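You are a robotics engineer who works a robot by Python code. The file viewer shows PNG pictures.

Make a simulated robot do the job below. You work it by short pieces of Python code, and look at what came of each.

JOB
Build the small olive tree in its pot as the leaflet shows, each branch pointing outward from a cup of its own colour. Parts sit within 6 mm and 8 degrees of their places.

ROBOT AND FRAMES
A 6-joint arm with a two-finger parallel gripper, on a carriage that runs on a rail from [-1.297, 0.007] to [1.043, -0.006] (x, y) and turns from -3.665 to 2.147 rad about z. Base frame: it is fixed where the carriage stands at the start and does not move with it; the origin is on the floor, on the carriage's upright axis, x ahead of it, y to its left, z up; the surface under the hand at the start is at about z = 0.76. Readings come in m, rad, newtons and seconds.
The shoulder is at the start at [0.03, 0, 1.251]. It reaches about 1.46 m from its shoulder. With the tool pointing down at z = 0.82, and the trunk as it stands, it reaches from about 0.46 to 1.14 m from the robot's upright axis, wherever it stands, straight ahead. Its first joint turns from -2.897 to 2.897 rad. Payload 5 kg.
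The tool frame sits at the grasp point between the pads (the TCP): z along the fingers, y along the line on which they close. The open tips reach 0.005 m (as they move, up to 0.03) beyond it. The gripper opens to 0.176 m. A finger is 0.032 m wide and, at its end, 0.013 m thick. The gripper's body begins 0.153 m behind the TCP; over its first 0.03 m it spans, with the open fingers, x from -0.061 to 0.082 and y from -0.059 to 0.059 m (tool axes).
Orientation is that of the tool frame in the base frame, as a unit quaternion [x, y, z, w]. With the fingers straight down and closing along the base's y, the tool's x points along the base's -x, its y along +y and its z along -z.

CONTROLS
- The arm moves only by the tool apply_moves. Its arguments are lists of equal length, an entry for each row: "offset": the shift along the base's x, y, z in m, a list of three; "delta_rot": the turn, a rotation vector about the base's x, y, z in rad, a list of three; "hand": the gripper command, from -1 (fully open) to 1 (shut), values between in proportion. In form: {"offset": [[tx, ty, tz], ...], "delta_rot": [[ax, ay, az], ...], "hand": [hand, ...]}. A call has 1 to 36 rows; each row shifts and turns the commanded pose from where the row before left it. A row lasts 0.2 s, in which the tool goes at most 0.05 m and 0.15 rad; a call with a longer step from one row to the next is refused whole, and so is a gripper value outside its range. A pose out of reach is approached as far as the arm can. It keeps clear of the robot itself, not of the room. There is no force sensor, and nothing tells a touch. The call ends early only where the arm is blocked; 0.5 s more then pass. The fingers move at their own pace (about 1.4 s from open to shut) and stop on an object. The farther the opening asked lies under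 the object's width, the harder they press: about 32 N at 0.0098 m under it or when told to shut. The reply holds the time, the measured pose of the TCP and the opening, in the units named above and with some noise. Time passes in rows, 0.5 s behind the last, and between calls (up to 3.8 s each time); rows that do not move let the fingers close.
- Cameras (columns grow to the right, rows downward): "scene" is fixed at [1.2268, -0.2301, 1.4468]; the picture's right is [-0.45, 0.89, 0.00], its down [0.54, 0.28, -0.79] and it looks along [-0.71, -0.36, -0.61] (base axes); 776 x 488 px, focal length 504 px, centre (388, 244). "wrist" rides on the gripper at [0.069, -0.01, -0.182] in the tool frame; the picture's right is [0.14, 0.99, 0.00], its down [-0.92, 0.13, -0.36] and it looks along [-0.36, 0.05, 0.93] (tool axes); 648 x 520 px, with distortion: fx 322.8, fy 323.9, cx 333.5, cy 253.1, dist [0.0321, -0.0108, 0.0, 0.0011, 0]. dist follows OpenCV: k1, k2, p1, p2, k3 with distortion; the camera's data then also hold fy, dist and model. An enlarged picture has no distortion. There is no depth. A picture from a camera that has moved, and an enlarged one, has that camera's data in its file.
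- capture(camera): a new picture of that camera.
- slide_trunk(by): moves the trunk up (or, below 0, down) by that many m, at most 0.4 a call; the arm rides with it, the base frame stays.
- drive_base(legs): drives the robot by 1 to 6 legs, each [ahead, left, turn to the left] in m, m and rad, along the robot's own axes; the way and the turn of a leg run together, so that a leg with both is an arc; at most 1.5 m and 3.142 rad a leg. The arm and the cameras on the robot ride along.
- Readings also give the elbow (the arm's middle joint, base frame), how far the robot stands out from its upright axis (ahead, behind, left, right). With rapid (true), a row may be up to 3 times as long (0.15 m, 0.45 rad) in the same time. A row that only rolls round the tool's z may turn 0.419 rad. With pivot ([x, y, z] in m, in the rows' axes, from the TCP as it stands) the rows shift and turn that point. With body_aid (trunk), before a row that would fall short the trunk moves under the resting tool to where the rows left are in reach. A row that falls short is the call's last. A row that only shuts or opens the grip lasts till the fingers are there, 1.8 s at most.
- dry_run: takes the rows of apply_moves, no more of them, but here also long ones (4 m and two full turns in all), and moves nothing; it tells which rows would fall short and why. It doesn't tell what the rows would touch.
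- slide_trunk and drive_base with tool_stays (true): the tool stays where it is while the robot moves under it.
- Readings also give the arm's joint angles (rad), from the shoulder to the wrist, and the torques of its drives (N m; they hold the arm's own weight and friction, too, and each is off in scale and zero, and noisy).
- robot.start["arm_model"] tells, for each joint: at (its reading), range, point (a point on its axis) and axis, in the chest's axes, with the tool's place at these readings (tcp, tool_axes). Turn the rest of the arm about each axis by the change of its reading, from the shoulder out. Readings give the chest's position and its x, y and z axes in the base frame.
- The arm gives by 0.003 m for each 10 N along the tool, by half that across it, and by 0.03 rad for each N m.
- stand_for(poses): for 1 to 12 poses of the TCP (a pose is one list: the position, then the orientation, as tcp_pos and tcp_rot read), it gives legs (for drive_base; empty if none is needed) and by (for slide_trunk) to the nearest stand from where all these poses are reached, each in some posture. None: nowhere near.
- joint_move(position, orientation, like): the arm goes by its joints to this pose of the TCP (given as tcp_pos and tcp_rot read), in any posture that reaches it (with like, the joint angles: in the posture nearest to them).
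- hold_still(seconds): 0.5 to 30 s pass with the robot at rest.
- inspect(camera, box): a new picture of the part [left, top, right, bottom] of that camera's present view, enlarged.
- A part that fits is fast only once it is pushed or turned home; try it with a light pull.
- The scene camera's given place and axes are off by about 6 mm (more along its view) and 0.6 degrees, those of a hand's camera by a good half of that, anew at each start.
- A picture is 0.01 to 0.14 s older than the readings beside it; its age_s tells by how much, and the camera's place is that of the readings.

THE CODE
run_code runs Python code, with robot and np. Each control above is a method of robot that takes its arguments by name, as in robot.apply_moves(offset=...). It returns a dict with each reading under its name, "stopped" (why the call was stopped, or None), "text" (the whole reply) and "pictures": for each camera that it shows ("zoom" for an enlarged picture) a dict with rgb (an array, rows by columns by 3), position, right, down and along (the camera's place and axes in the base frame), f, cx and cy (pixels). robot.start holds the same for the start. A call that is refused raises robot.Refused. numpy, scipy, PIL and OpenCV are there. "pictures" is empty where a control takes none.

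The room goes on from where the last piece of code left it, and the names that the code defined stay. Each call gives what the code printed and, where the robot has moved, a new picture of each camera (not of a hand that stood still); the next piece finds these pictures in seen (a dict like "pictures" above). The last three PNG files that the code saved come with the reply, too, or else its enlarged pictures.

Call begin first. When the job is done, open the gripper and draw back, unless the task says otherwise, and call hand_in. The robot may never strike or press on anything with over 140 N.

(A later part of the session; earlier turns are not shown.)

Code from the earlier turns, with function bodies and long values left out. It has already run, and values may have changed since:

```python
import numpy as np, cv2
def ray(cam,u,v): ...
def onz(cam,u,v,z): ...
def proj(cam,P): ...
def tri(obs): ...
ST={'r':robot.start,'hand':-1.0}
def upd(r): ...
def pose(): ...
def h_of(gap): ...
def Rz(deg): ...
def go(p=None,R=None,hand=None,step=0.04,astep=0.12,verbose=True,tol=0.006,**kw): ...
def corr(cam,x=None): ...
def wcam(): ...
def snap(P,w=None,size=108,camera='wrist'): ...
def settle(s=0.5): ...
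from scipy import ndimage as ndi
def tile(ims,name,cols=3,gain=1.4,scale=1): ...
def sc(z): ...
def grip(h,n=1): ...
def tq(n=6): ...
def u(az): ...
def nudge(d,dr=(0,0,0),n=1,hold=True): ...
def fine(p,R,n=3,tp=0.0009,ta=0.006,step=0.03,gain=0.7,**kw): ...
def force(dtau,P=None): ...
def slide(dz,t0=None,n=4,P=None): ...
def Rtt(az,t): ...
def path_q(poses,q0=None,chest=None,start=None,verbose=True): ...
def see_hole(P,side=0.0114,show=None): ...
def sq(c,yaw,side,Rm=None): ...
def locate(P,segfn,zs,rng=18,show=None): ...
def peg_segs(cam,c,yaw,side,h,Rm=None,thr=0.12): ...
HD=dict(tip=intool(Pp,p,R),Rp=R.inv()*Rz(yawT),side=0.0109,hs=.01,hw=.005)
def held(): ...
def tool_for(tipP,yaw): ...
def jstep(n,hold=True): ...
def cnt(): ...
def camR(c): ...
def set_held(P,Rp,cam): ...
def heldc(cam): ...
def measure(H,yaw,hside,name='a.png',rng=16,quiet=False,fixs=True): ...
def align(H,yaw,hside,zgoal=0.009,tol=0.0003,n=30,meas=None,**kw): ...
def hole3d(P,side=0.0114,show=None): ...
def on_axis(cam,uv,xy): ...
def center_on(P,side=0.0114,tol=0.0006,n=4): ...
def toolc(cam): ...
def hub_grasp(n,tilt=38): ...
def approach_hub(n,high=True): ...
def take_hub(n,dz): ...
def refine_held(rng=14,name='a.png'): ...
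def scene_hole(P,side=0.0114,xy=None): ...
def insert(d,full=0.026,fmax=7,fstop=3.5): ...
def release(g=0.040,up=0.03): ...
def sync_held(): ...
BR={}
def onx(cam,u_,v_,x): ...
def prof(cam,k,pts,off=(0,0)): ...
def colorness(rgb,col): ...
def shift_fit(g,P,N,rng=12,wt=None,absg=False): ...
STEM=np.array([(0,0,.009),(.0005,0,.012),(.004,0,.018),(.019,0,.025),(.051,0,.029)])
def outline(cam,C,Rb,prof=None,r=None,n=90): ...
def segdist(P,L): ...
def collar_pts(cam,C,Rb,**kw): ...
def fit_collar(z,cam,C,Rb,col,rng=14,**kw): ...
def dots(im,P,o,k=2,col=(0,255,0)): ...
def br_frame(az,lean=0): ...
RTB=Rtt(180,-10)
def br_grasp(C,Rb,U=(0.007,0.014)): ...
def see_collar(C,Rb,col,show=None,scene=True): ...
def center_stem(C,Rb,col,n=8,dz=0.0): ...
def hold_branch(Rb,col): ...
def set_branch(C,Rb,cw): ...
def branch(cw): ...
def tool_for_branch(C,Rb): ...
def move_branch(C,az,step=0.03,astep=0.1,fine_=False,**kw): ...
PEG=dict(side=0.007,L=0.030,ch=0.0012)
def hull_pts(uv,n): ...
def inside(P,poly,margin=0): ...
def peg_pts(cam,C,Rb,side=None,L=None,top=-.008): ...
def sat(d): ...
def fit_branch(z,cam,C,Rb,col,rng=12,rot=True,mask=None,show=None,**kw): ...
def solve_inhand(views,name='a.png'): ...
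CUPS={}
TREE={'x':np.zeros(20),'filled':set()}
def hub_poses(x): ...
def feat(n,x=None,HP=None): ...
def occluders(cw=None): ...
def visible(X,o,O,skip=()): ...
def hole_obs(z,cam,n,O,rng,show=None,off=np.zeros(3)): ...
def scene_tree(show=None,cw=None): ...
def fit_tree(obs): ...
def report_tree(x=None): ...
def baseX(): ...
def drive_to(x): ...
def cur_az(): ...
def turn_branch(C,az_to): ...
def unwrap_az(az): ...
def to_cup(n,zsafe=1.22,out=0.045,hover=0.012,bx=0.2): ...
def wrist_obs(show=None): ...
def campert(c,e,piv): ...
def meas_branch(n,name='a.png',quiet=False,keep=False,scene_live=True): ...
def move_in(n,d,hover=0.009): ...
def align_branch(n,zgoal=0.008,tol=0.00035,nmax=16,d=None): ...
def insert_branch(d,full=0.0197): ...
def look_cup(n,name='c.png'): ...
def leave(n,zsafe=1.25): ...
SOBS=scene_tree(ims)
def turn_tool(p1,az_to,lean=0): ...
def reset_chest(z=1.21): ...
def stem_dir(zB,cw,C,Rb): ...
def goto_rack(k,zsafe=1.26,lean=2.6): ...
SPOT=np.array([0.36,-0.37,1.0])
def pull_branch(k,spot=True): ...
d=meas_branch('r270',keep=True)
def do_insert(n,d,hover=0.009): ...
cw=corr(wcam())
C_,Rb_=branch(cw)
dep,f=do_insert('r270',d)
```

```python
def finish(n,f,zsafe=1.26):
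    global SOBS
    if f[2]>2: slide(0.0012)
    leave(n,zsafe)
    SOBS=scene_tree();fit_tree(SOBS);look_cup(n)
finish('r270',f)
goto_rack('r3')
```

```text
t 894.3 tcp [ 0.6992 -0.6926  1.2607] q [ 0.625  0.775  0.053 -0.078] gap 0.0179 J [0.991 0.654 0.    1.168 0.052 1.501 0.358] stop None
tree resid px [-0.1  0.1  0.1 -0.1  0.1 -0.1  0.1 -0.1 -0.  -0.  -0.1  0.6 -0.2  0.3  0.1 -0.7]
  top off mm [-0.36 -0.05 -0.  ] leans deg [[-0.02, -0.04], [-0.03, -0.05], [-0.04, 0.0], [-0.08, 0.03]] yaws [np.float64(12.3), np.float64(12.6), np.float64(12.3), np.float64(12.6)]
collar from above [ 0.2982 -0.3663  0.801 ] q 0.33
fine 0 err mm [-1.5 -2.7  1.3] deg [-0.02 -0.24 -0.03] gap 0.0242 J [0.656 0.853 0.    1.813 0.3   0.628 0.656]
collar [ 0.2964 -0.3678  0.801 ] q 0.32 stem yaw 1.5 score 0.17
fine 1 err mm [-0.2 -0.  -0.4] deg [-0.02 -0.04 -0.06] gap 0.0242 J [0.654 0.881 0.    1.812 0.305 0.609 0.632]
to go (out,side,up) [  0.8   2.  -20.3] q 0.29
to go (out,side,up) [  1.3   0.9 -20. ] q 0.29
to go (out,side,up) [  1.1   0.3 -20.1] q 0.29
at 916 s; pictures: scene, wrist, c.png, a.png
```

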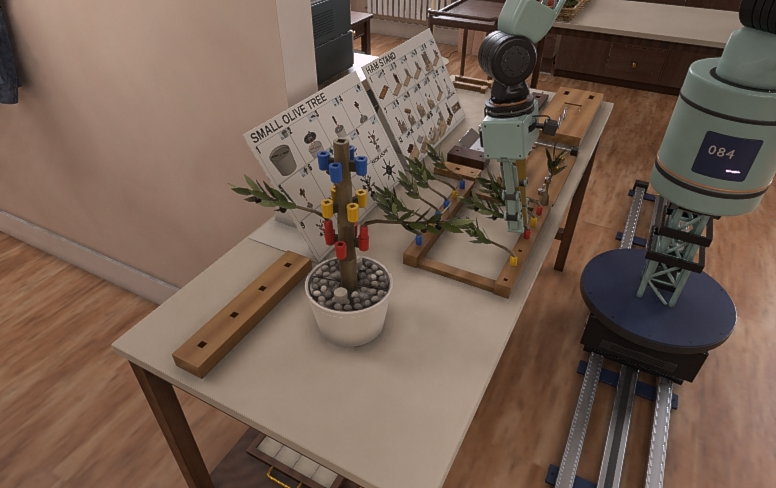

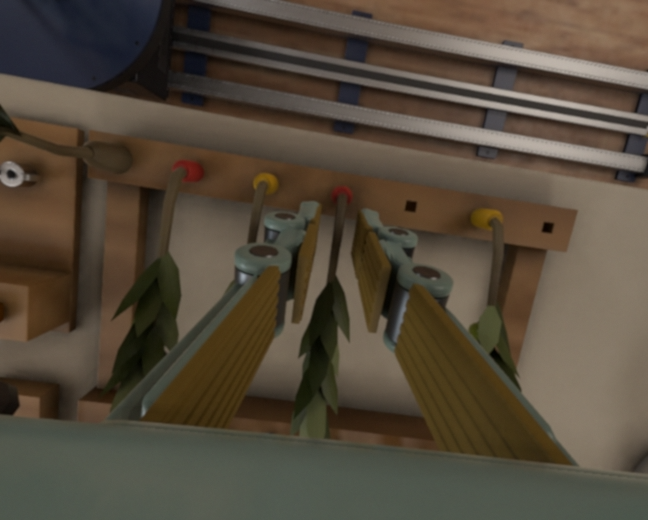

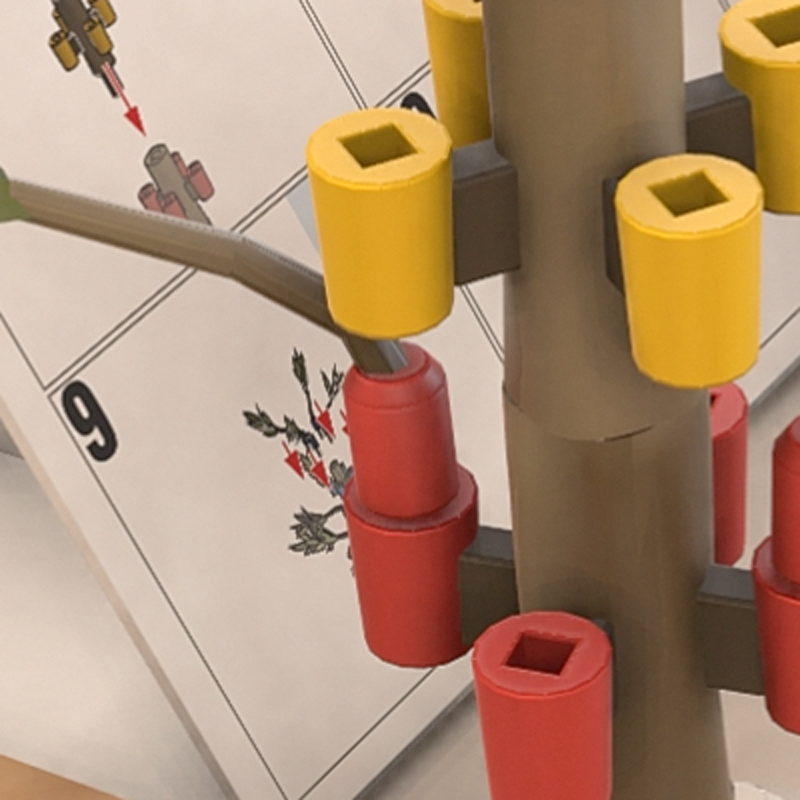

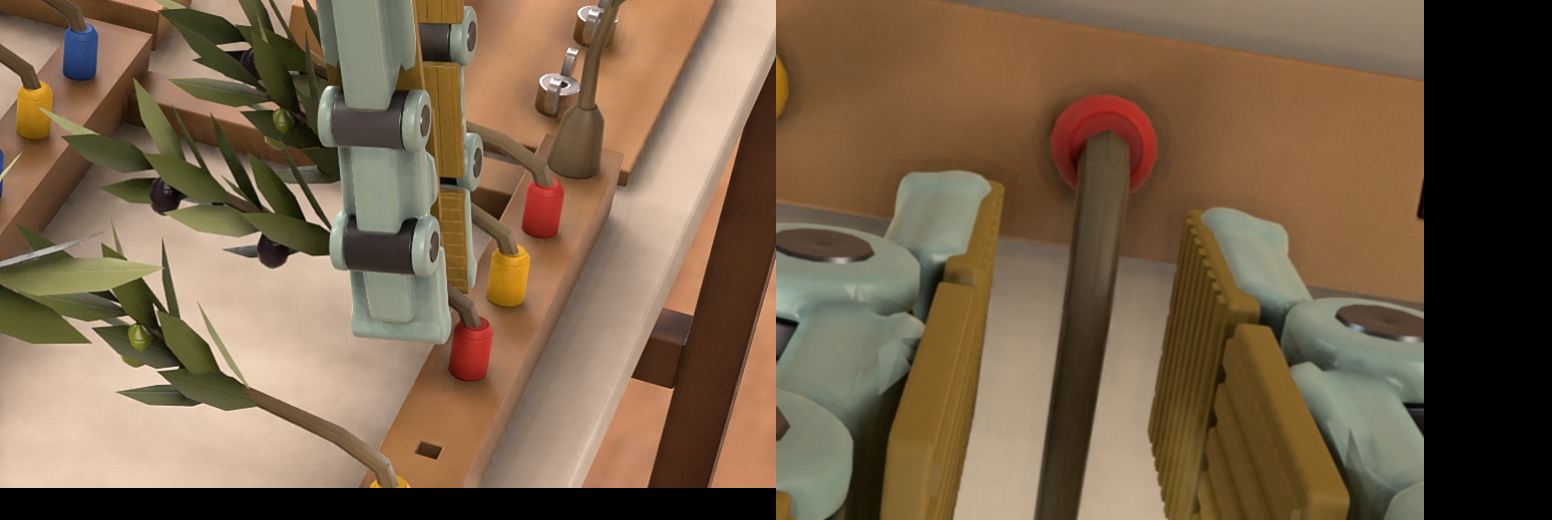

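```python
import inspect as _insp
def wrist_obs(show=None):
    w=wcam();cw=corr(w);O=occluders(cw);obs=[];off=np.zeros(3);cand=[];locked=False
    for n in list(CUPS)+['top']:
        if n in TREE['filled']: continue
        P,R,side=feat(n);uv=proj(cw,P)[0]
        if not(14<uv[0]<634 and 14<uv[1]<400 and (P-cw['position'])@cw['along']>0.03): continue
        fr=visible(sq(P,0,side,R),cw['position'],O,skip=(n,'hub3') if n=='top' else (n,)).mean()
        if fr>=0.5: cand.append((-fr,-np.linalg.norm(P-cw['position']),n))
    for _,dist,n in sorted(cand)[:7]:
        P,R,side=feat(n);size=int(np.clip(108*0.2/-dist*side/.0076,108,300));z=snap(P,w,size=size)
        if z is None: continue
        c=corr(z);k=c['f']/((P-c['position'])@c['along'])
        o=hole_obs(z,c,n,O,int((0.0014 if locked else 0.0045)*k),show,off)
        if o and o['q']>0.25:
            o['k']=k;obs.append(o)
            if not locked and o['q']>0.35: oo,dd=ray(c,*o['uv']);off=oo+dd*((P-oo)@dd)-P;locked=True
    return obs,cw,off
pull_branch('r3')
az=to_cup('r0')
d=meas_branch('r0',keep=True)
```

```text
gap 0.0064
pull [ 0.1  0.1 -0.8] pull [-0.4 -0.2 -0.4] pull [-0.3  0.4 -1.9] pull [ 0.3 -0.1 -0.9] collar vs nominal [ 0.37 -0.31 -0.01] q 0.33
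 view q [0.42 0.5 ] th 0.50
 view q [0.43 0.45] th 0.12
in-hand shift mm [-0.02 -0.04  0.68] roll,pitch deg [ 0.07 -0.43] hand errs [-0.2  0.2  0.3  0.2 -0.2 -0.3] cost 0.2 wq 0.37
t 957.8 tcp [ 0.771  -0.5675  1.0458] q [-0.109  0.99  -0.011 -0.089] gap 0.0064 J [ 0.742  0.71   0.     1.655 -0.194  0.888 -0.829] stop None
tip-hole [44.48 11.55 12.49] without scene peg [44.58 11.48 13.14] rel deg [-0.1  0.1 -0. ] cost 3.8 ['r0', 'y45', 'y315', 'b0'] cam err [-0.3 -1.6 -0.5  2.1  0.   0.6] h [ 0.    0.   -0.23  0.46 -0.01] scene (array([0.  , 0.44]), [0, 23])
  top off mm [-0.34 -0.02 -0.  ] leans deg [[-0.12, -0.05], [0.11, -0.07], [-0.01, 0.03], [-0.19, 0.05]] yaws [np.float64(12.3), np.float64(12.5), np.float64(12.3), np.float64(12.7)]
at 958 s; pictures: scene, wrist, d.png, b.png, a.png
```

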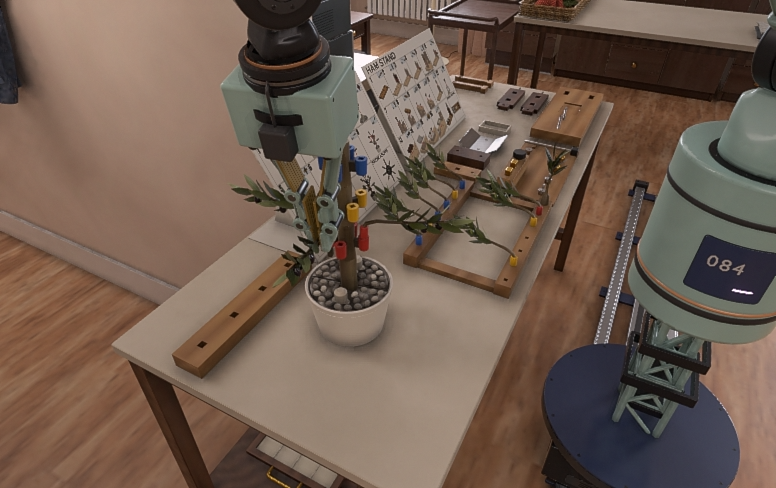

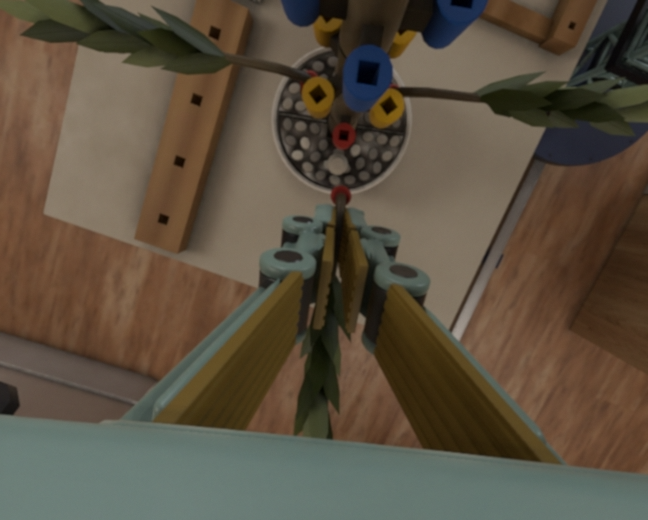

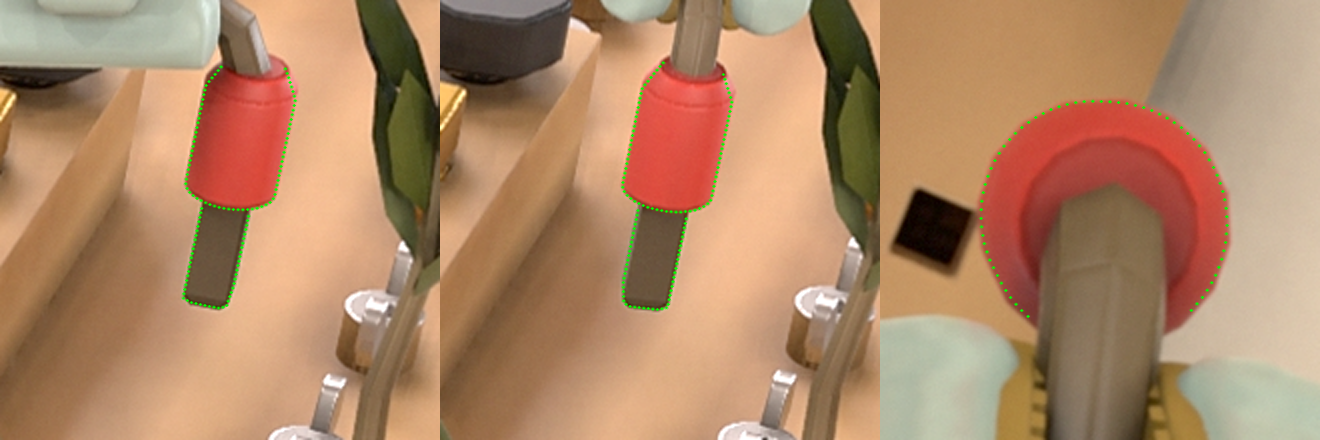

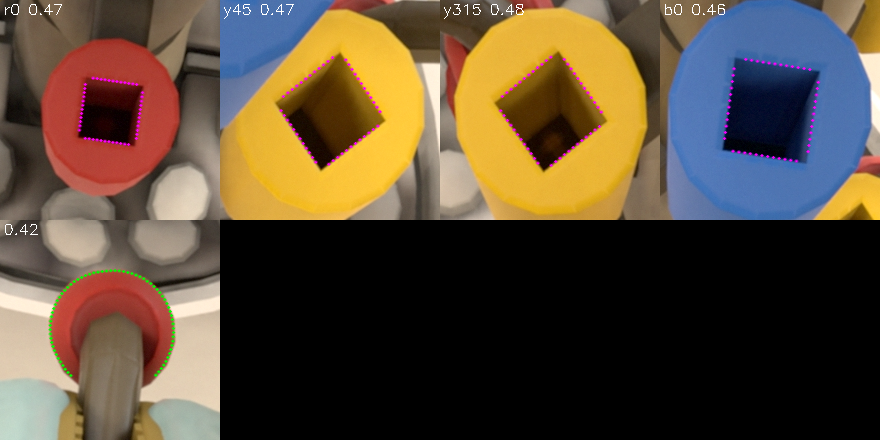

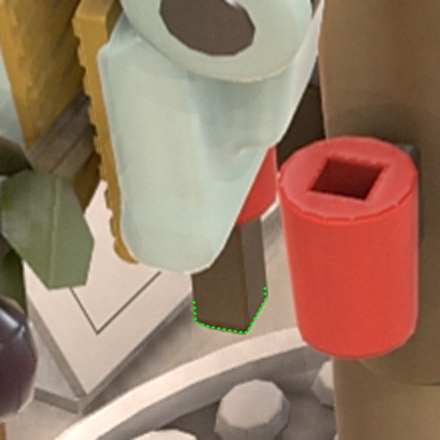

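```python
dep,f=do_insert('r0',d)
```

```text
tip-hole [-1.69  0.27  7.1 ] without scene peg [-1.4  -0.36  8.31] rel deg [0.1 0.1 0.2] cost 29.8 ['y315', 'b180', 'b90', 'b270', 'b0', 'top', 'y225'] cam err [ 0.1 -0.5 -0.5  4.   1.4  0.7] h [-0.02  0.26 -1.13  1.99  0.29] scene (array([0.  , 0.18]), [0, 31])
  top off mm [-0.35 -0.03 -0.  ] leans deg [[-0.09, -0.02], [0.09, -0.05], [-0.04, -0.02], [-0.13, -0.0]] yaws [np.float64(12.2), np.float64(12.4), np.float64(12.2), np.float64(12.7)]
-1.7,0.3,7.1(c30) | -0.6,0.2,8.2(c5) | 0.7,-0.2,8.2(c4) | 0.3,0.7,8.1(c5) | 1.0,-0.6,7.7(c15) | -0.7,0.1,7.9(c5) | -0.7,0.1,7.9(c6) | -0.7,0.1,7.9(c6) | -0.2,-0.6,7.8(c4) | -0.2,-0.6,7.8(c4)
aligned after 9 [-0.22 -0.61  7.84] rel [-0.1  0.1  0.1] (7, False, False)
depth:Fz 1.0:-1.5 2.5:-0.4 4.0:0.2 8.0:0.5 12.0:-0.3 16.0:-1.7 18.2:0.2 19.4:0.6 20.6:0.6 21.8:4.7 F [1.  0.  4.7]
at 1005 s; pictures: scene, wrist, b.png, a.png, c.png
```

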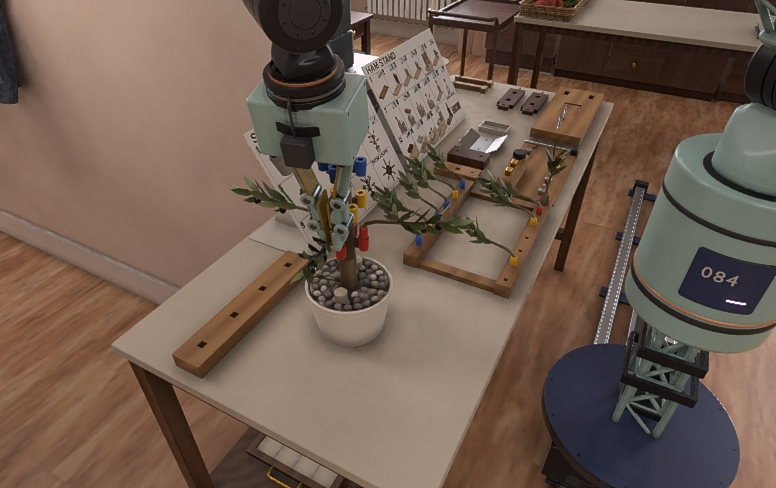

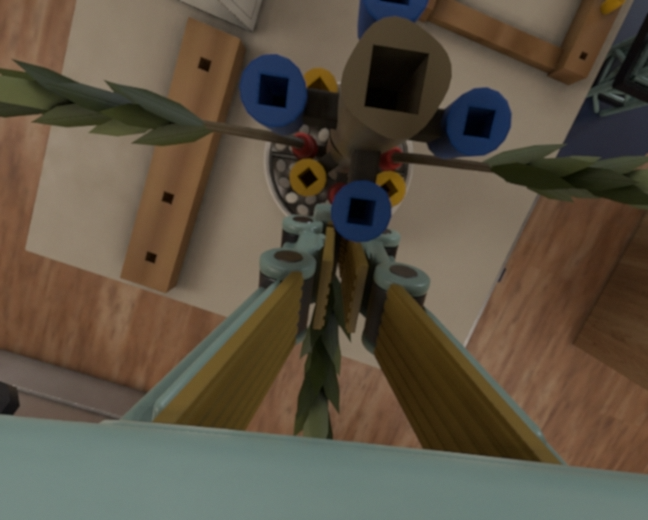

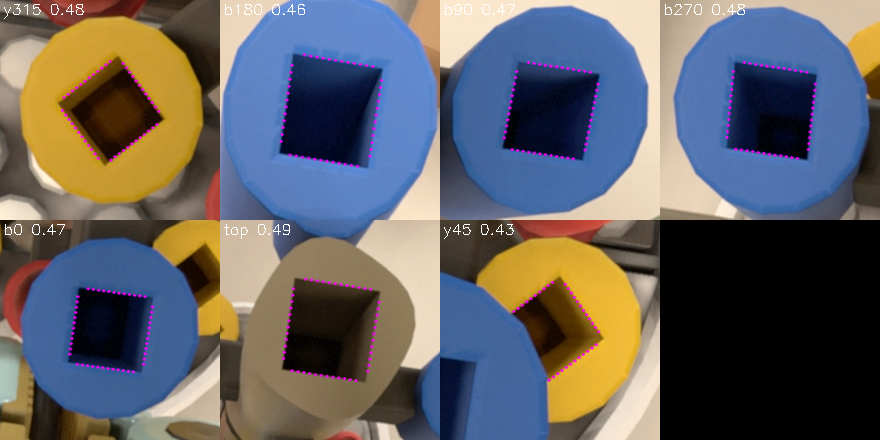

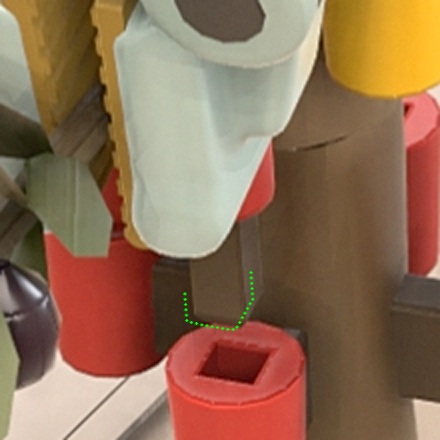

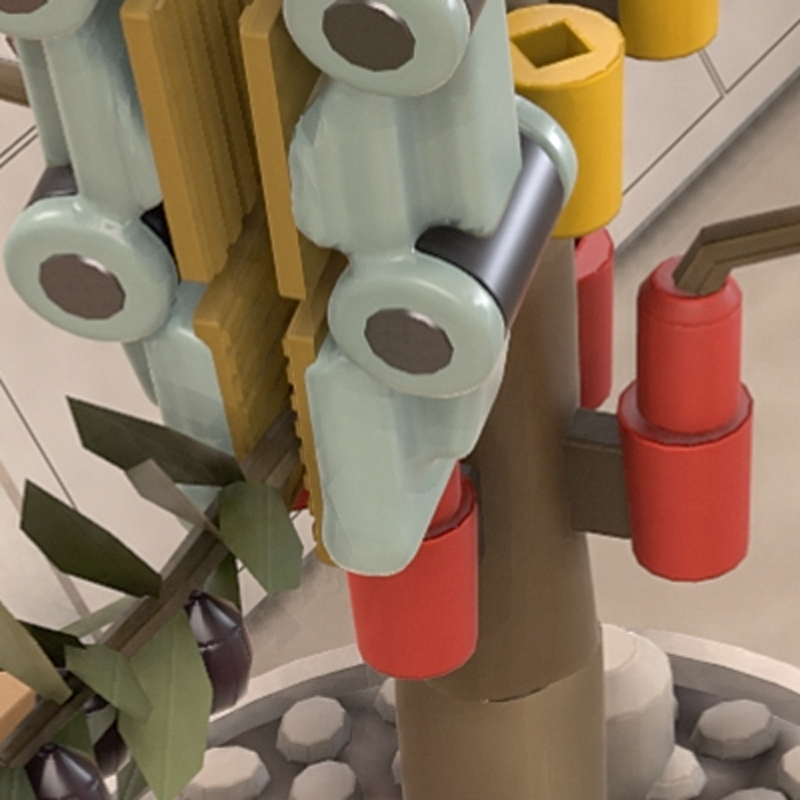

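```python
finish('r0',f)
_fit_branch=fit_branch
def fit_branch(z,cam,C,Rb,col,**kw):
    f=_fit_branch(z,cam,C,Rb,col,**kw)
    if f is not None and kw.get('mask') is not None and (f['q'][0]*f['n'][0]+f['q'][1]*f['n'][1])/sum(f['n'])<0.3: return None
    return f
GU=np.array([.007,0,.014])
def set_grip_style(col):
    global RTB,GU
    RTB=Rtt(180,-3 if col=='b' else -10);GU=np.array([.004 if col=='b' else .007,0,.0135 if col=='b' else .014])
def br_grasp(C,Rb):
    R=Rb*RTB;return np.array(C)+Rb.apply(GU)-R.apply([0.016,0,0.027]),R
def hold_branch(Rb,col):
    cw=corr(wcam());p,R=toolc(cw);Rb=R*RTB.inv();C=p+R.apply([0.016,0,0.027])-Rb.apply(GU)
    zB=snap(C+Rb.apply([.012,0,0]),size=108);cw=corr(zB);p,R=toolc(cw);Rb=R*RTB.inv();C=p+R.apply([0.016,0,0.027])-Rb.apply(GU)
    uv,q,P=fit_collar(zB,cw,C,Rb,col,rng=22);o,dd=ray(cw,*uv);C2=o+dd*((C-o)@dd)
    print('collar vs nominal',(Rb.inv().apply(C2-C)*1000).round(2),'q %.2f'%q)
    HD.update(col=col);set_branch(C2,Rb,cw)
set_grip_style('b')
goto_rack('b1')
```

```text
t 1013.0 tcp [ 0.7728 -0.5714  1.2591] q [-0.108  0.99  -0.01  -0.092] gap 0.018 J [ 0.744  0.538  0.     1.421 -0.157  1.292 -0.909] stop None
tree resid px [ 0.2 -0.1  0.1  0.  -0.1 -0.1 -0.  -0.   0.   0.6 -0.2  0.2  0.  -0.7]
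  top off mm [ 0.03  0.03 -0.  ] leans deg [[0.06, -0.03], [0.07, -0.02], [0.05, 0.01], [-0.03, 0.02]] yaws [np.float64(12.1), np.float64(12.2), np.float64(12.2), np.float64(12.5)]
collar from above [ 0.4279 -0.5665  0.801 ] q 0.49
fine 0 err mm [-1.9 -0.9  0.3] deg [0.08 0.32 0.02] gap 0.0241 J [0.925 0.848 0.    1.794 0.101 0.585 0.559]
collar [ 0.4284 -0.5655  0.801 ] q 0.45 stem yaw 1.5 score 0.16
fine 1 err mm [ 1.1 -0.2 -1.8] deg [-0.01 -0.29 -0.16] gap 0.0241 J [0.923 0.874 0.    1.799 0.119 0.546 0.525]
to go (out,side,up) [  3.   -1.5 -17.8] q 0.45
to go (out,side,up) [  2.6  -0.6 -19.5] q 0.43
to go (out,side,up) [  1.2  -0.3 -18.7] q 0.45
at 1034 s; pictures: scene, wrist, c.png, a.png
```

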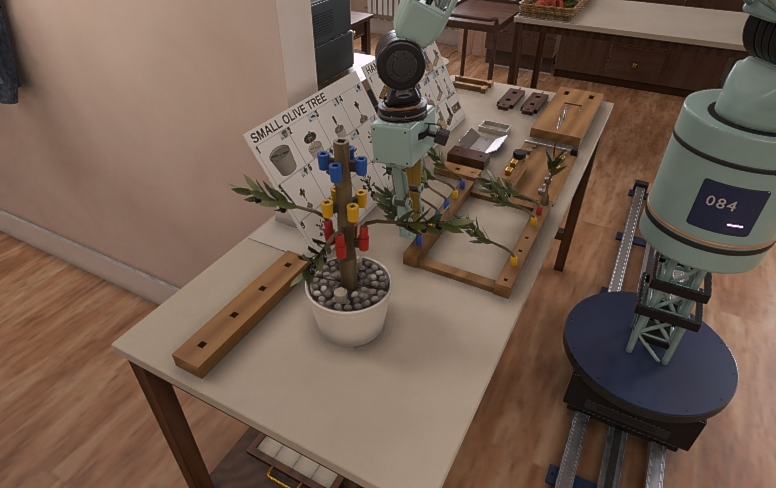

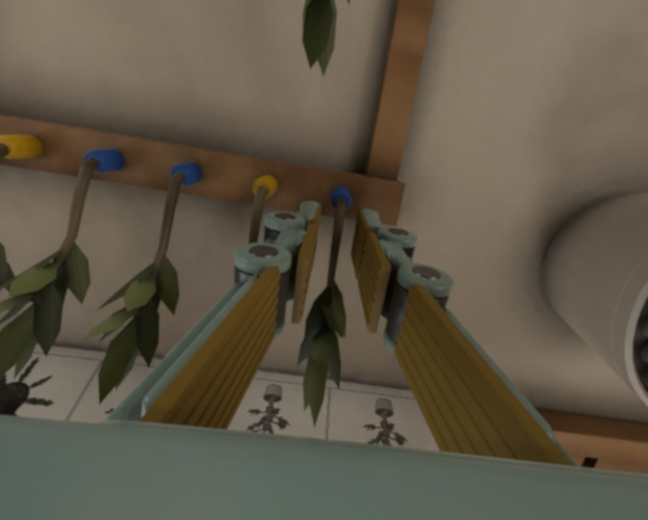

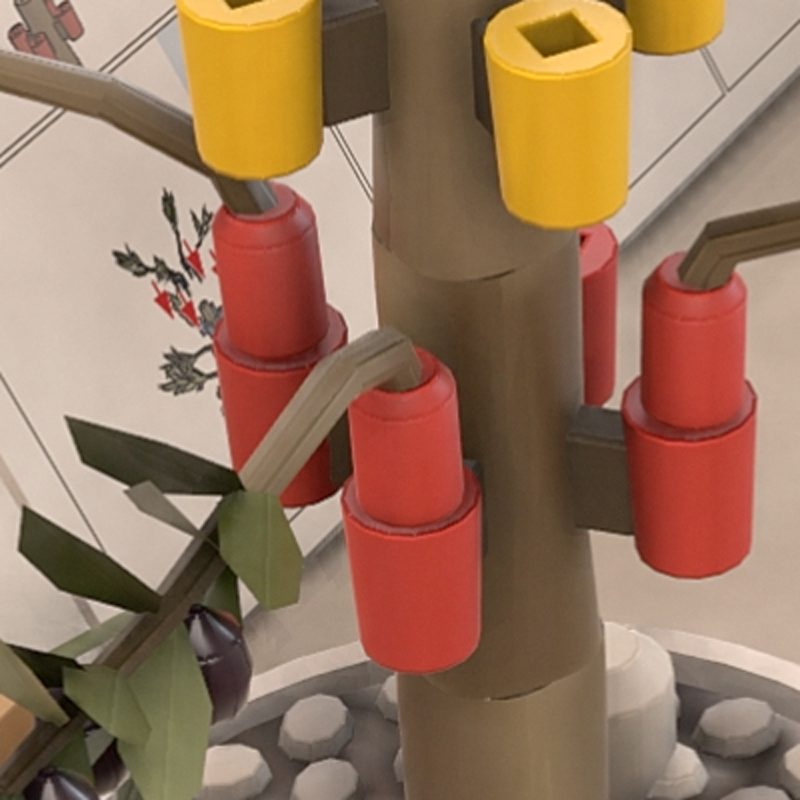

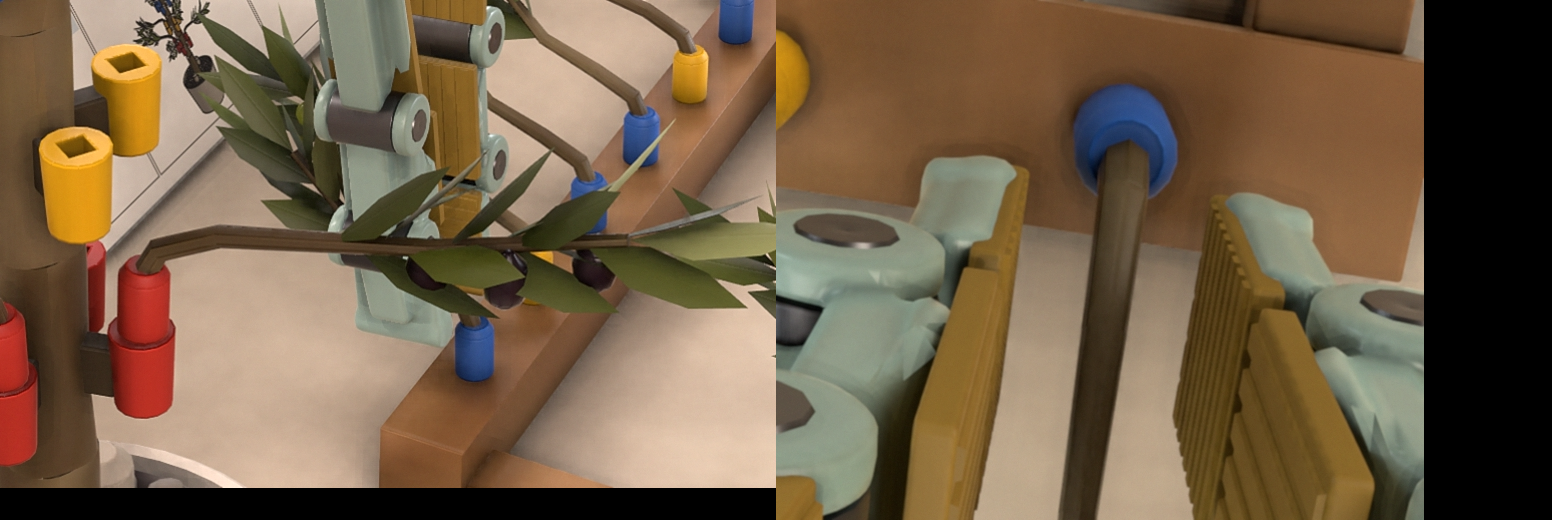

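```python
def pull_branch(k):
    col=k[0];grip(h_of(0.011));settle();grip(1.0);settle();gap=ST['r']['finger_gap'];print('gap',gap);assert 0.004<gap<0.009
    t0=tq(5)
    for dz in(0.003,0.006,0.008,0.012):
        upd(robot.slide_trunk(by=dz));f=force(tq(3)-t0);print('pull',f.round(1),end=' ')
        assert np.linalg.norm(f)<7
    hold_branch(ST['Rbr'],col)
    p,R=pose();go(p+[0,0,.17],R,step=0.03,verbose=False);settle()
    if baseX()>-0.2: drive_to(-0.25)
    sp=SPOT.copy();sp[0]=min(sp[0],baseX()+0.85)
    turn_branch(sp,275);cw=corr(wcam());v1=(snap(branch(cw)[0]-[0,0,.01],camera='scene',size=129),cw)
    turn_branch(sp,195);cw=corr(wcam());v2=(snap(branch(cw)[0]-[0,0,.01],camera='scene',size=129),cw)
    solve_inhand([v1,v2],name='d.png');turn_branch(sp,270)
pull_branch('b1')
RH2=np.array([.3517,-.3665,.791])
def rack_meas():
    w=wcam();cw=corr(w);ims=[];Q=[]
    for x in(RH2[0]-.052,RH2[0]+.104):
        m=see_hole(np.array([x,RH2[1],.791]),0.0085,show=ims);Q.append(m[0]);print(m)
    Hh=Q[0]+(Q[1]-Q[0])/3;C_,Rb_=branch(cw);d=C_+Rb_.apply([0,0,-PEG['L']])-Hh
    print('tip-hole',(d*1000).round(1));return d
move_branch(RH2+[0,0,.12],270);move_branch(RH2+[0,0,PEG['L']+.012],270,step=0.015,fine_=True)
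d=rack_meas()
zA=snap(RH2+[0,0,.02],camera='scene',size=129);tile([zA['rgb']],'a.png')
```

```text
gap 0.0068
pull [ 0.3  0.1 -1.2] pull [-0.   0.1  0. ] pull [ 0.5  0.6 -0.3] pull [0.6 0.4 0.5] collar vs nominal [ 0.41 -0.06  0.06] q 0.44
 view q [0.55 0.5 ] th 0.60
 view q [0.56 0.45] th 1.06
in-hand shift mm [ 0.3  -0.01 -0.89] roll,pitch deg [ 0.86 -0.48] hand errs [ 0.2  0.4 -0.5 -0.3  0.6  0.4] cost 0.8 wq 0.42
fine 1 err mm [-1.   0.4  0.1] deg [-0.16  0.53 -0.28] gap 0.0068 J [0.616 0.812 0.    1.969 0.089 0.414 0.881]
(array([ 0.2972, -0.366 ,  0.791 ]), np.float64(-0.2750612760826419), np.float64(0.007829768265682756))
(array([ 0.4525, -0.3661,  0.791 ]), np.float64(-0.3412488945281985), np.float64(0.0078002713816122775))
tip-hole [ 1.1  0.  11.5]
at 1067 s; pictures: scene, wrist, d.png, a.png
```

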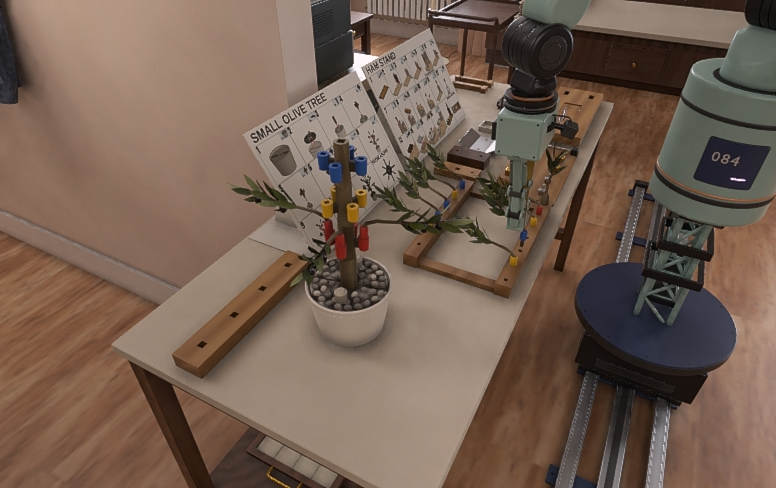

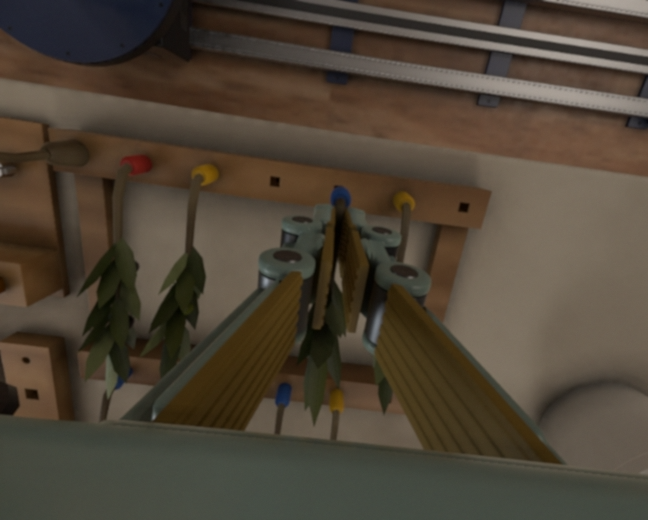

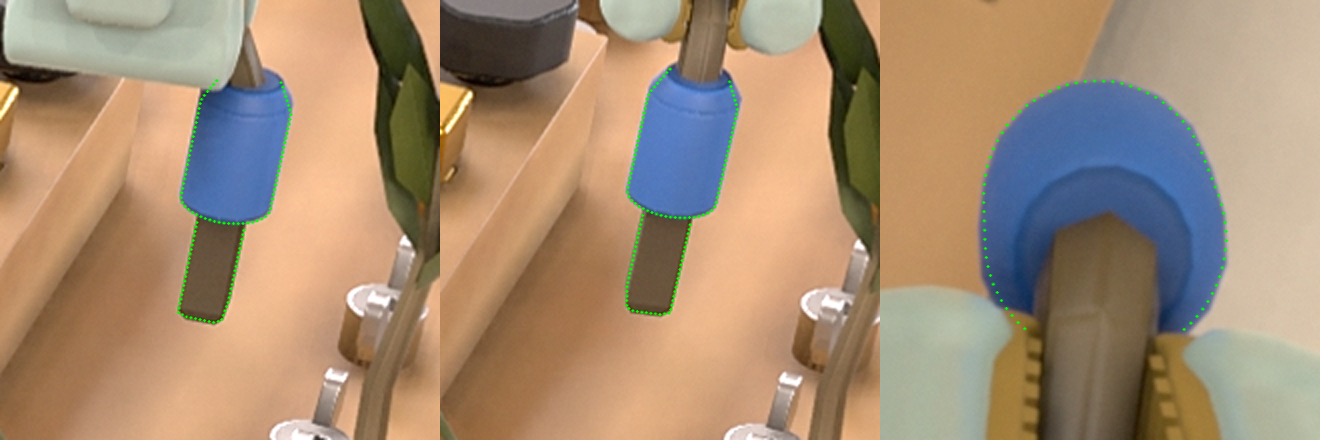

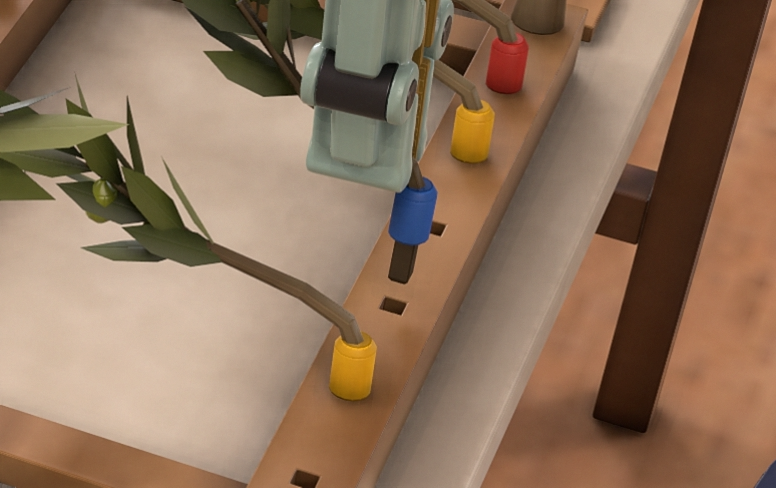

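```python
for i in range(10):
    if np.abs(d[:2]).max()<0.0005: break
    nudge(-0.55*d*[1,1,0]);d=rack_meas()
dep,f=insert_branch(d)
assert dep>0.018
if f[2]>2: slide(0.001)
grip(h_of(0.012));grip(h_of(0.018));settle();HD.pop('Cc',None)
p,R=pose();go(p-0.03*R.apply([0,0,1]),R,step=0.008,verbose=False);go(p-0.2*R.apply([0,0,1]),R,step=0.03,verbose=False)
BR['b1']=np.array([.3510,-.3675,.801])
set_grip_style('r')
PG,RG=br_grasp(BR['r4'],br_frame(270,2.6));go(PG+[0,0,.2],RG);settle()
Ct=BR['top'];zB=snap(Ct+[0,0,.09],size=220);zA=snap(Ct+[0,0,.07],camera='scene',size=129)
tile([zA['rgb'],zB['rgb']],'a.png',cols=2,gain=1.6)
```

```text
(array([ 0.2981, -0.3676,  0.791 ]), np.float64(-0.2247860743028748), np.float64(0.00778735283966906))
(array([ 0.4529, -0.3678,  0.791 ]), np.float64(-0.5134419827446141), np.float64(0.007779886543881684))
tip-hole [ 0.2 -0.5 10.7]
(array([ 0.2966, -0.3661,  0.791 ]), np.float64(0.3269982218165312), np.float64(0.007842553780252202))
(array([ 0.452 , -0.3661,  0.791 ]), np.float64(0.04383959098673554), np.float64(0.007825129633265341))
tip-hole [-0.2  0.5 11.7]
(array([ 0.2987, -0.3672,  0.791 ]), np.float64(-0.10038730920302517), np.float64(0.00782783083020587))
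(array([ 0.454 , -0.3671,  0.791 ]), np.float64(-0.5418720200987864), np.float64(0.007765666510066228))
tip-hole [ 0.2 -0.4 11.4]
depth:Fz 1.0:-0.8 2.5:-0.1 4.0:-1.3 8.0:1.0 12.0:-0.5 16.0:-0.9 18.2:0.1 19.4:-0.1 20.6:-1.1 21.8:1.2 F [0.3 0.7 1.2]
t 1107.9 tcp [ 0.1955 -0.3988  1.0368] q [ 0.701  0.704  0.081 -0.076] gap 0.0181 J [0.853 0.489 0.    2.1   0.23  0.731 0.531] stop None
at 1108 s; pictures: scene, wrist, a.png
```

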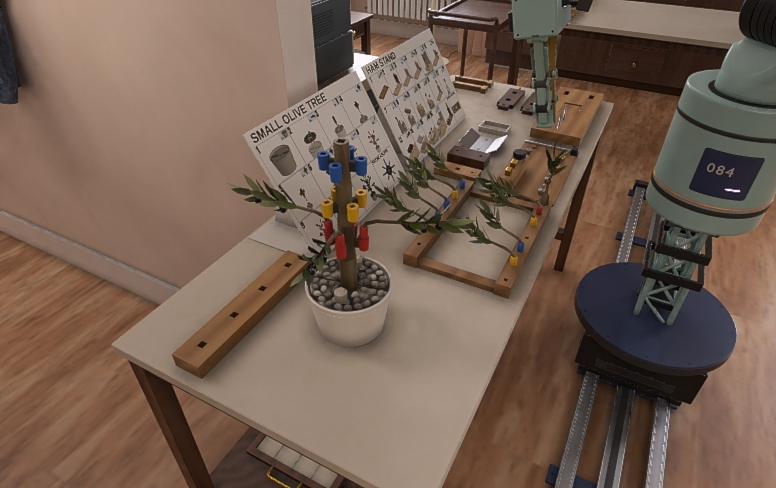

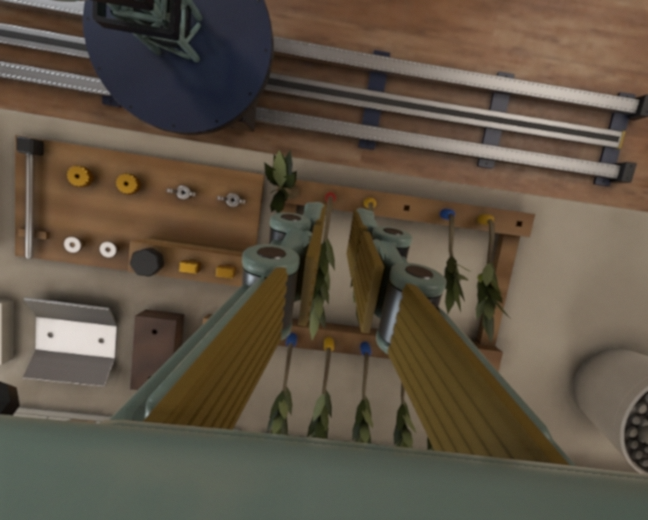

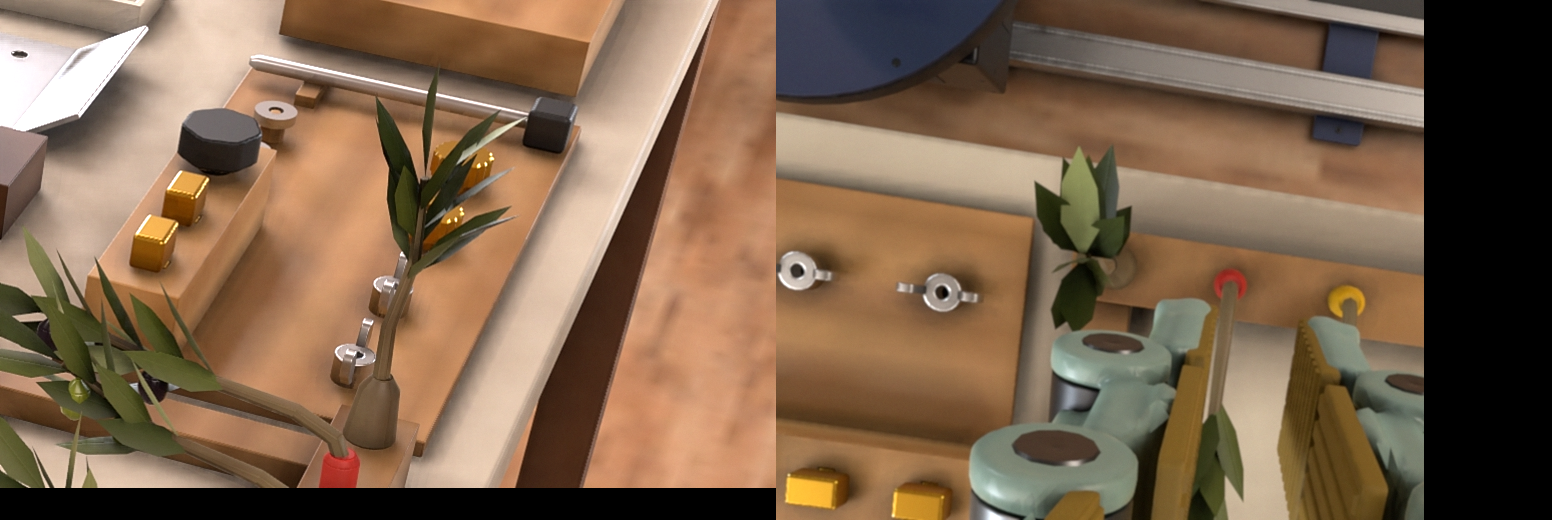

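```python
cw=corr(zB)
for uv in[(1100,291),(1089,322),(1070,331),(1131,206),(1122,250)]:
    print(uv,[onz(cw,uv[0]-776,uv[1],z_).round(3) for z_ in(.88,.91,.94)])
print(tri([(cw,1070-776,331),(sc(zA),376,95)]),tri([(cw,1131-776,206),(sc(zA),511,207)]))
```

```text
(1100, 291) [array([ 0.145, -0.377,  0.88 ]), array([ 0.149, -0.377,  0.91 ]), array([ 0.152, -0.377,  0.94 ])]
(1089, 322) [array([ 0.143, -0.389,  0.88 ]), array([ 0.146, -0.388,  0.91 ]), array([ 0.15 , -0.386,  0.94 ])]
(1070, 331) [array([ 0.136, -0.393,  0.88 ]), array([ 0.141, -0.391,  0.91 ]), array([ 0.145, -0.39 ,  0.94 ])]
(1131, 206) [array([ 0.153, -0.347,  0.88 ]), array([ 0.155, -0.349,  0.91 ]), array([ 0.158, -0.352,  0.94 ])]
(1122, 250) [array([ 0.151, -0.362,  0.88 ]), array([ 0.154, -0.363,  0.91 ]), array([ 0.157, -0.364,  0.94 ])]
(array([ 0.144 , -0.3903,  0.9356]), [0.00014350805015032436, 0.0001435080501502442]) (array([ 0.1538, -0.3408,  0.9066]), [0.008057206804808368, 0.008057206804808294])
at 1108 s; pictures: none, as the robot has not moved
```

```python
def goto_rack(k,zsafe=1.26,lean=2.3,opening=0.022):
    C=BR[k];col=k[0];set_grip_style(col);p,R=pose();bx=max(-0.55,C[0]-(0.65 if C[1]>-.45 else 0.5))
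    if p[2]<zsafe-0.01: go([p[0],p[1],zsafe],R,verbose=False)
    reset_chest()
    turn_tool([baseX()+C[0]-bx,C[1]-.03,zsafe],270,lean)
    drive_to(bx);grip(h_of(opening))
    Rb=br_frame(270,lean);PG,RG=br_grasp(C,Rb)
    go(np.r_[PG[:2],zsafe],RG,verbose=False);go(PG+[0,0,.15],RG,step=0.035,verbose=False);settle()
    ims=[];Cw,q,cw,zB=see_collar(C,Rb,col,ims);print('collar from above',Cw,'q %.2f'%q);assert np.linalg.norm(Cw-C)<0.005 and q>0.15
    fine(PG+[0,0,.15]+(Cw-C),RG,n=1,step=0.02)
    fine(PG+[0,0,.04]+(Cw-C),RG,n=0,step=0.015)
    Cw,q,cw,zB=see_collar(Cw,Rb,col,ims);s,dy=stem_dir(zB,cw,Cw,Rb);print('collar',Cw,'q %.2f'%q,'stem yaw',dy,'score %.2f'%s)
    dy=float(np.clip(dy,-4,4))*0.8 if s>0.1 else 0
    Rb=br_frame(270+dy,lean);PG,RG=br_grasp(Cw,Rb);fine(PG+[0,0,.02],RG,n=1,step=0.01)
    Cw,dz=center_stem(Cw,Rb,col);slide(dz)
    zA,zB=snap(C+[0,-.03,.03],camera='scene',size=129),snap(C+[0,-.015,0],size=130)
    tile([zA['rgb'],zB['rgb']],'a.png',cols=2,gain=1.6);ST['Rbr']=Rb
goto_rack('r4',zsafe=1.06,opening=0.018)
```

```text
collar from above [ 0.1939 -0.3672  0.801 ] q 0.33
fine 1 err mm [-0.3 -0.5 -0.2] deg [-0.12 -0.02  0.16] gap 0.0181 J [0.656 0.712 0.    1.803 0.241 0.771 0.731]
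fine 0 err mm [-0.6 -1.3  0.6] deg [ 0.2 -0.3 -0.2] gap 0.0181 J [0.661 0.848 0.    1.82  0.304 0.625 0.656]
collar [ 0.1958 -0.3682  0.801 ] q 0.29 stem yaw 1.25 score 0.15
fine 1 err mm [ 0.6  0.1 -0.1] deg [ 0.04  0.24 -0.16] gap 0.0181 J [0.654 0.878 0.    1.806 0.291 0.616 0.653]
to go (out,side,up) [  0.4  -2.5 -21.3] q 0.29
to go (out,side,up) [  0.9  -1.2 -20.7] q 0.29
to go (out,side,up) [  1.3   0.2 -20.5] q 0.30
at 1128 s; pictures: scene, wrist, a.png
```

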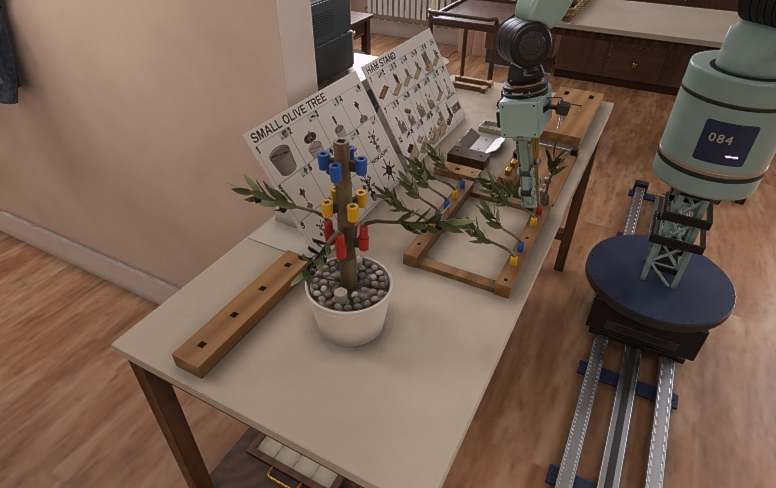

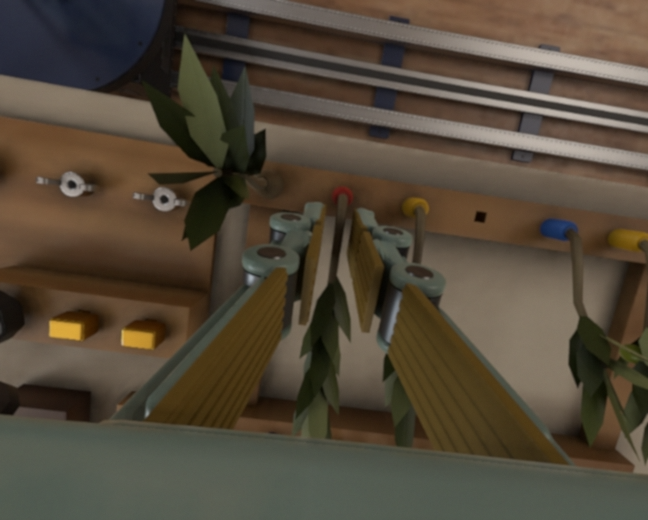

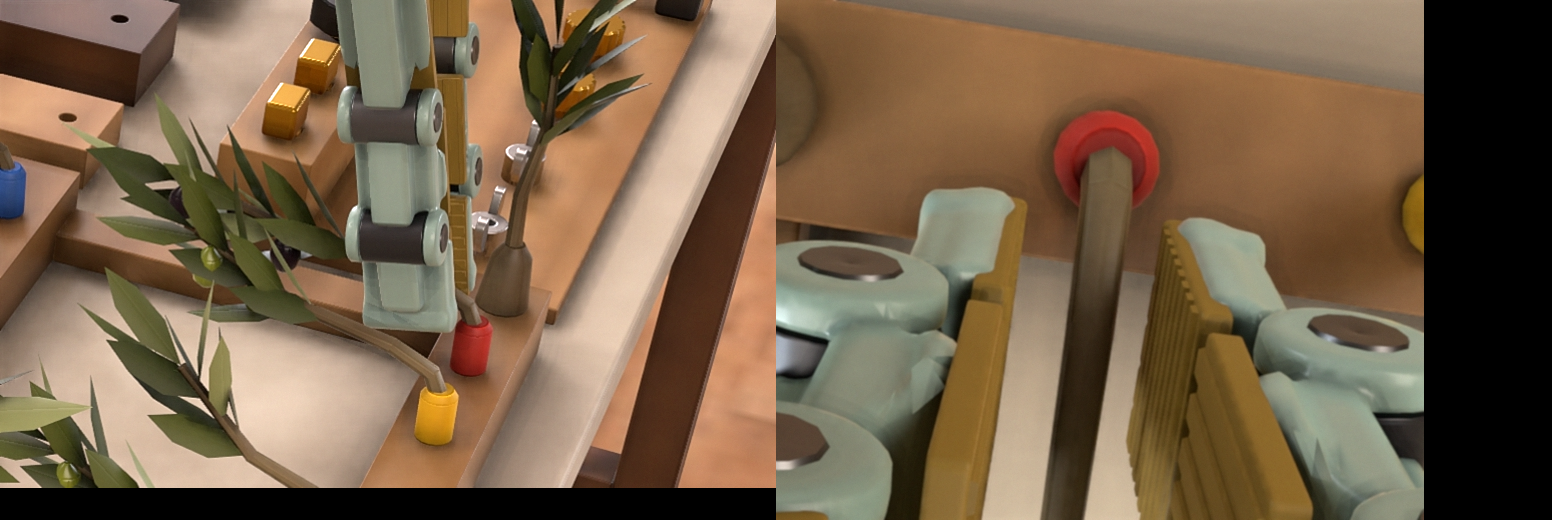

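```python
pull_branch('r4')
az=to_cup('r180')
d=meas_branch('r180',keep=True)
```

```text
gap 0.0064
pull [-0.5 -0.1 -1.2] pull [-0.1  0.6  0. ] pull [-0.8 -0.5  1.2] pull [ 0.1  0.2 -0.3] collar vs nominal [ 0.8  -0.1   0.02] q 0.34
 view q [0.42 0.49] th 0.33
 view q [0.42 0.45] th 1.19
in-hand shift mm [-0.01 -0.01 -0.8 ] roll,pitch deg [ 1.01 -0.22] hand errs [-0.1 -0.   0.1  0.   0.5 -0.2] cost 0.3 wq 0.38
t 1169.6 tcp [ 0.5728 -0.613   1.0459] q [ 0.991  0.103  0.088 -0.019] gap 0.0064 J [1.159 0.567 0.    1.97  0.319 0.609 1.517] stop None
tip-hole [-45.07  -9.8   12.32] without scene peg [-44.9   -9.82  11.1 ] rel deg [-0.1  0.2 -0. ] cost 3.2 ['r180', 'y225', 'y135', 'b180'] cam err [ 0.9 -0.3  0.3  0.1 -0.2 -0.3] h [-0.05 -0.    0.3  -0.14 -0.29] scene (array([0.43, 0.  ]), [39, 0])
  top off mm [ 0.04  0.05 -0.  ] leans deg [[-0.09, -0.1], [0.09, -0.05], [0.19, 0.12], [-0.09, 0.05]] yaws [np.float64(12.0), np.float64(12.1), np.float64(12.2), np.float64(12.5)]
at 1170 s; pictures: scene, wrist, d.png, b.png, a.png
```

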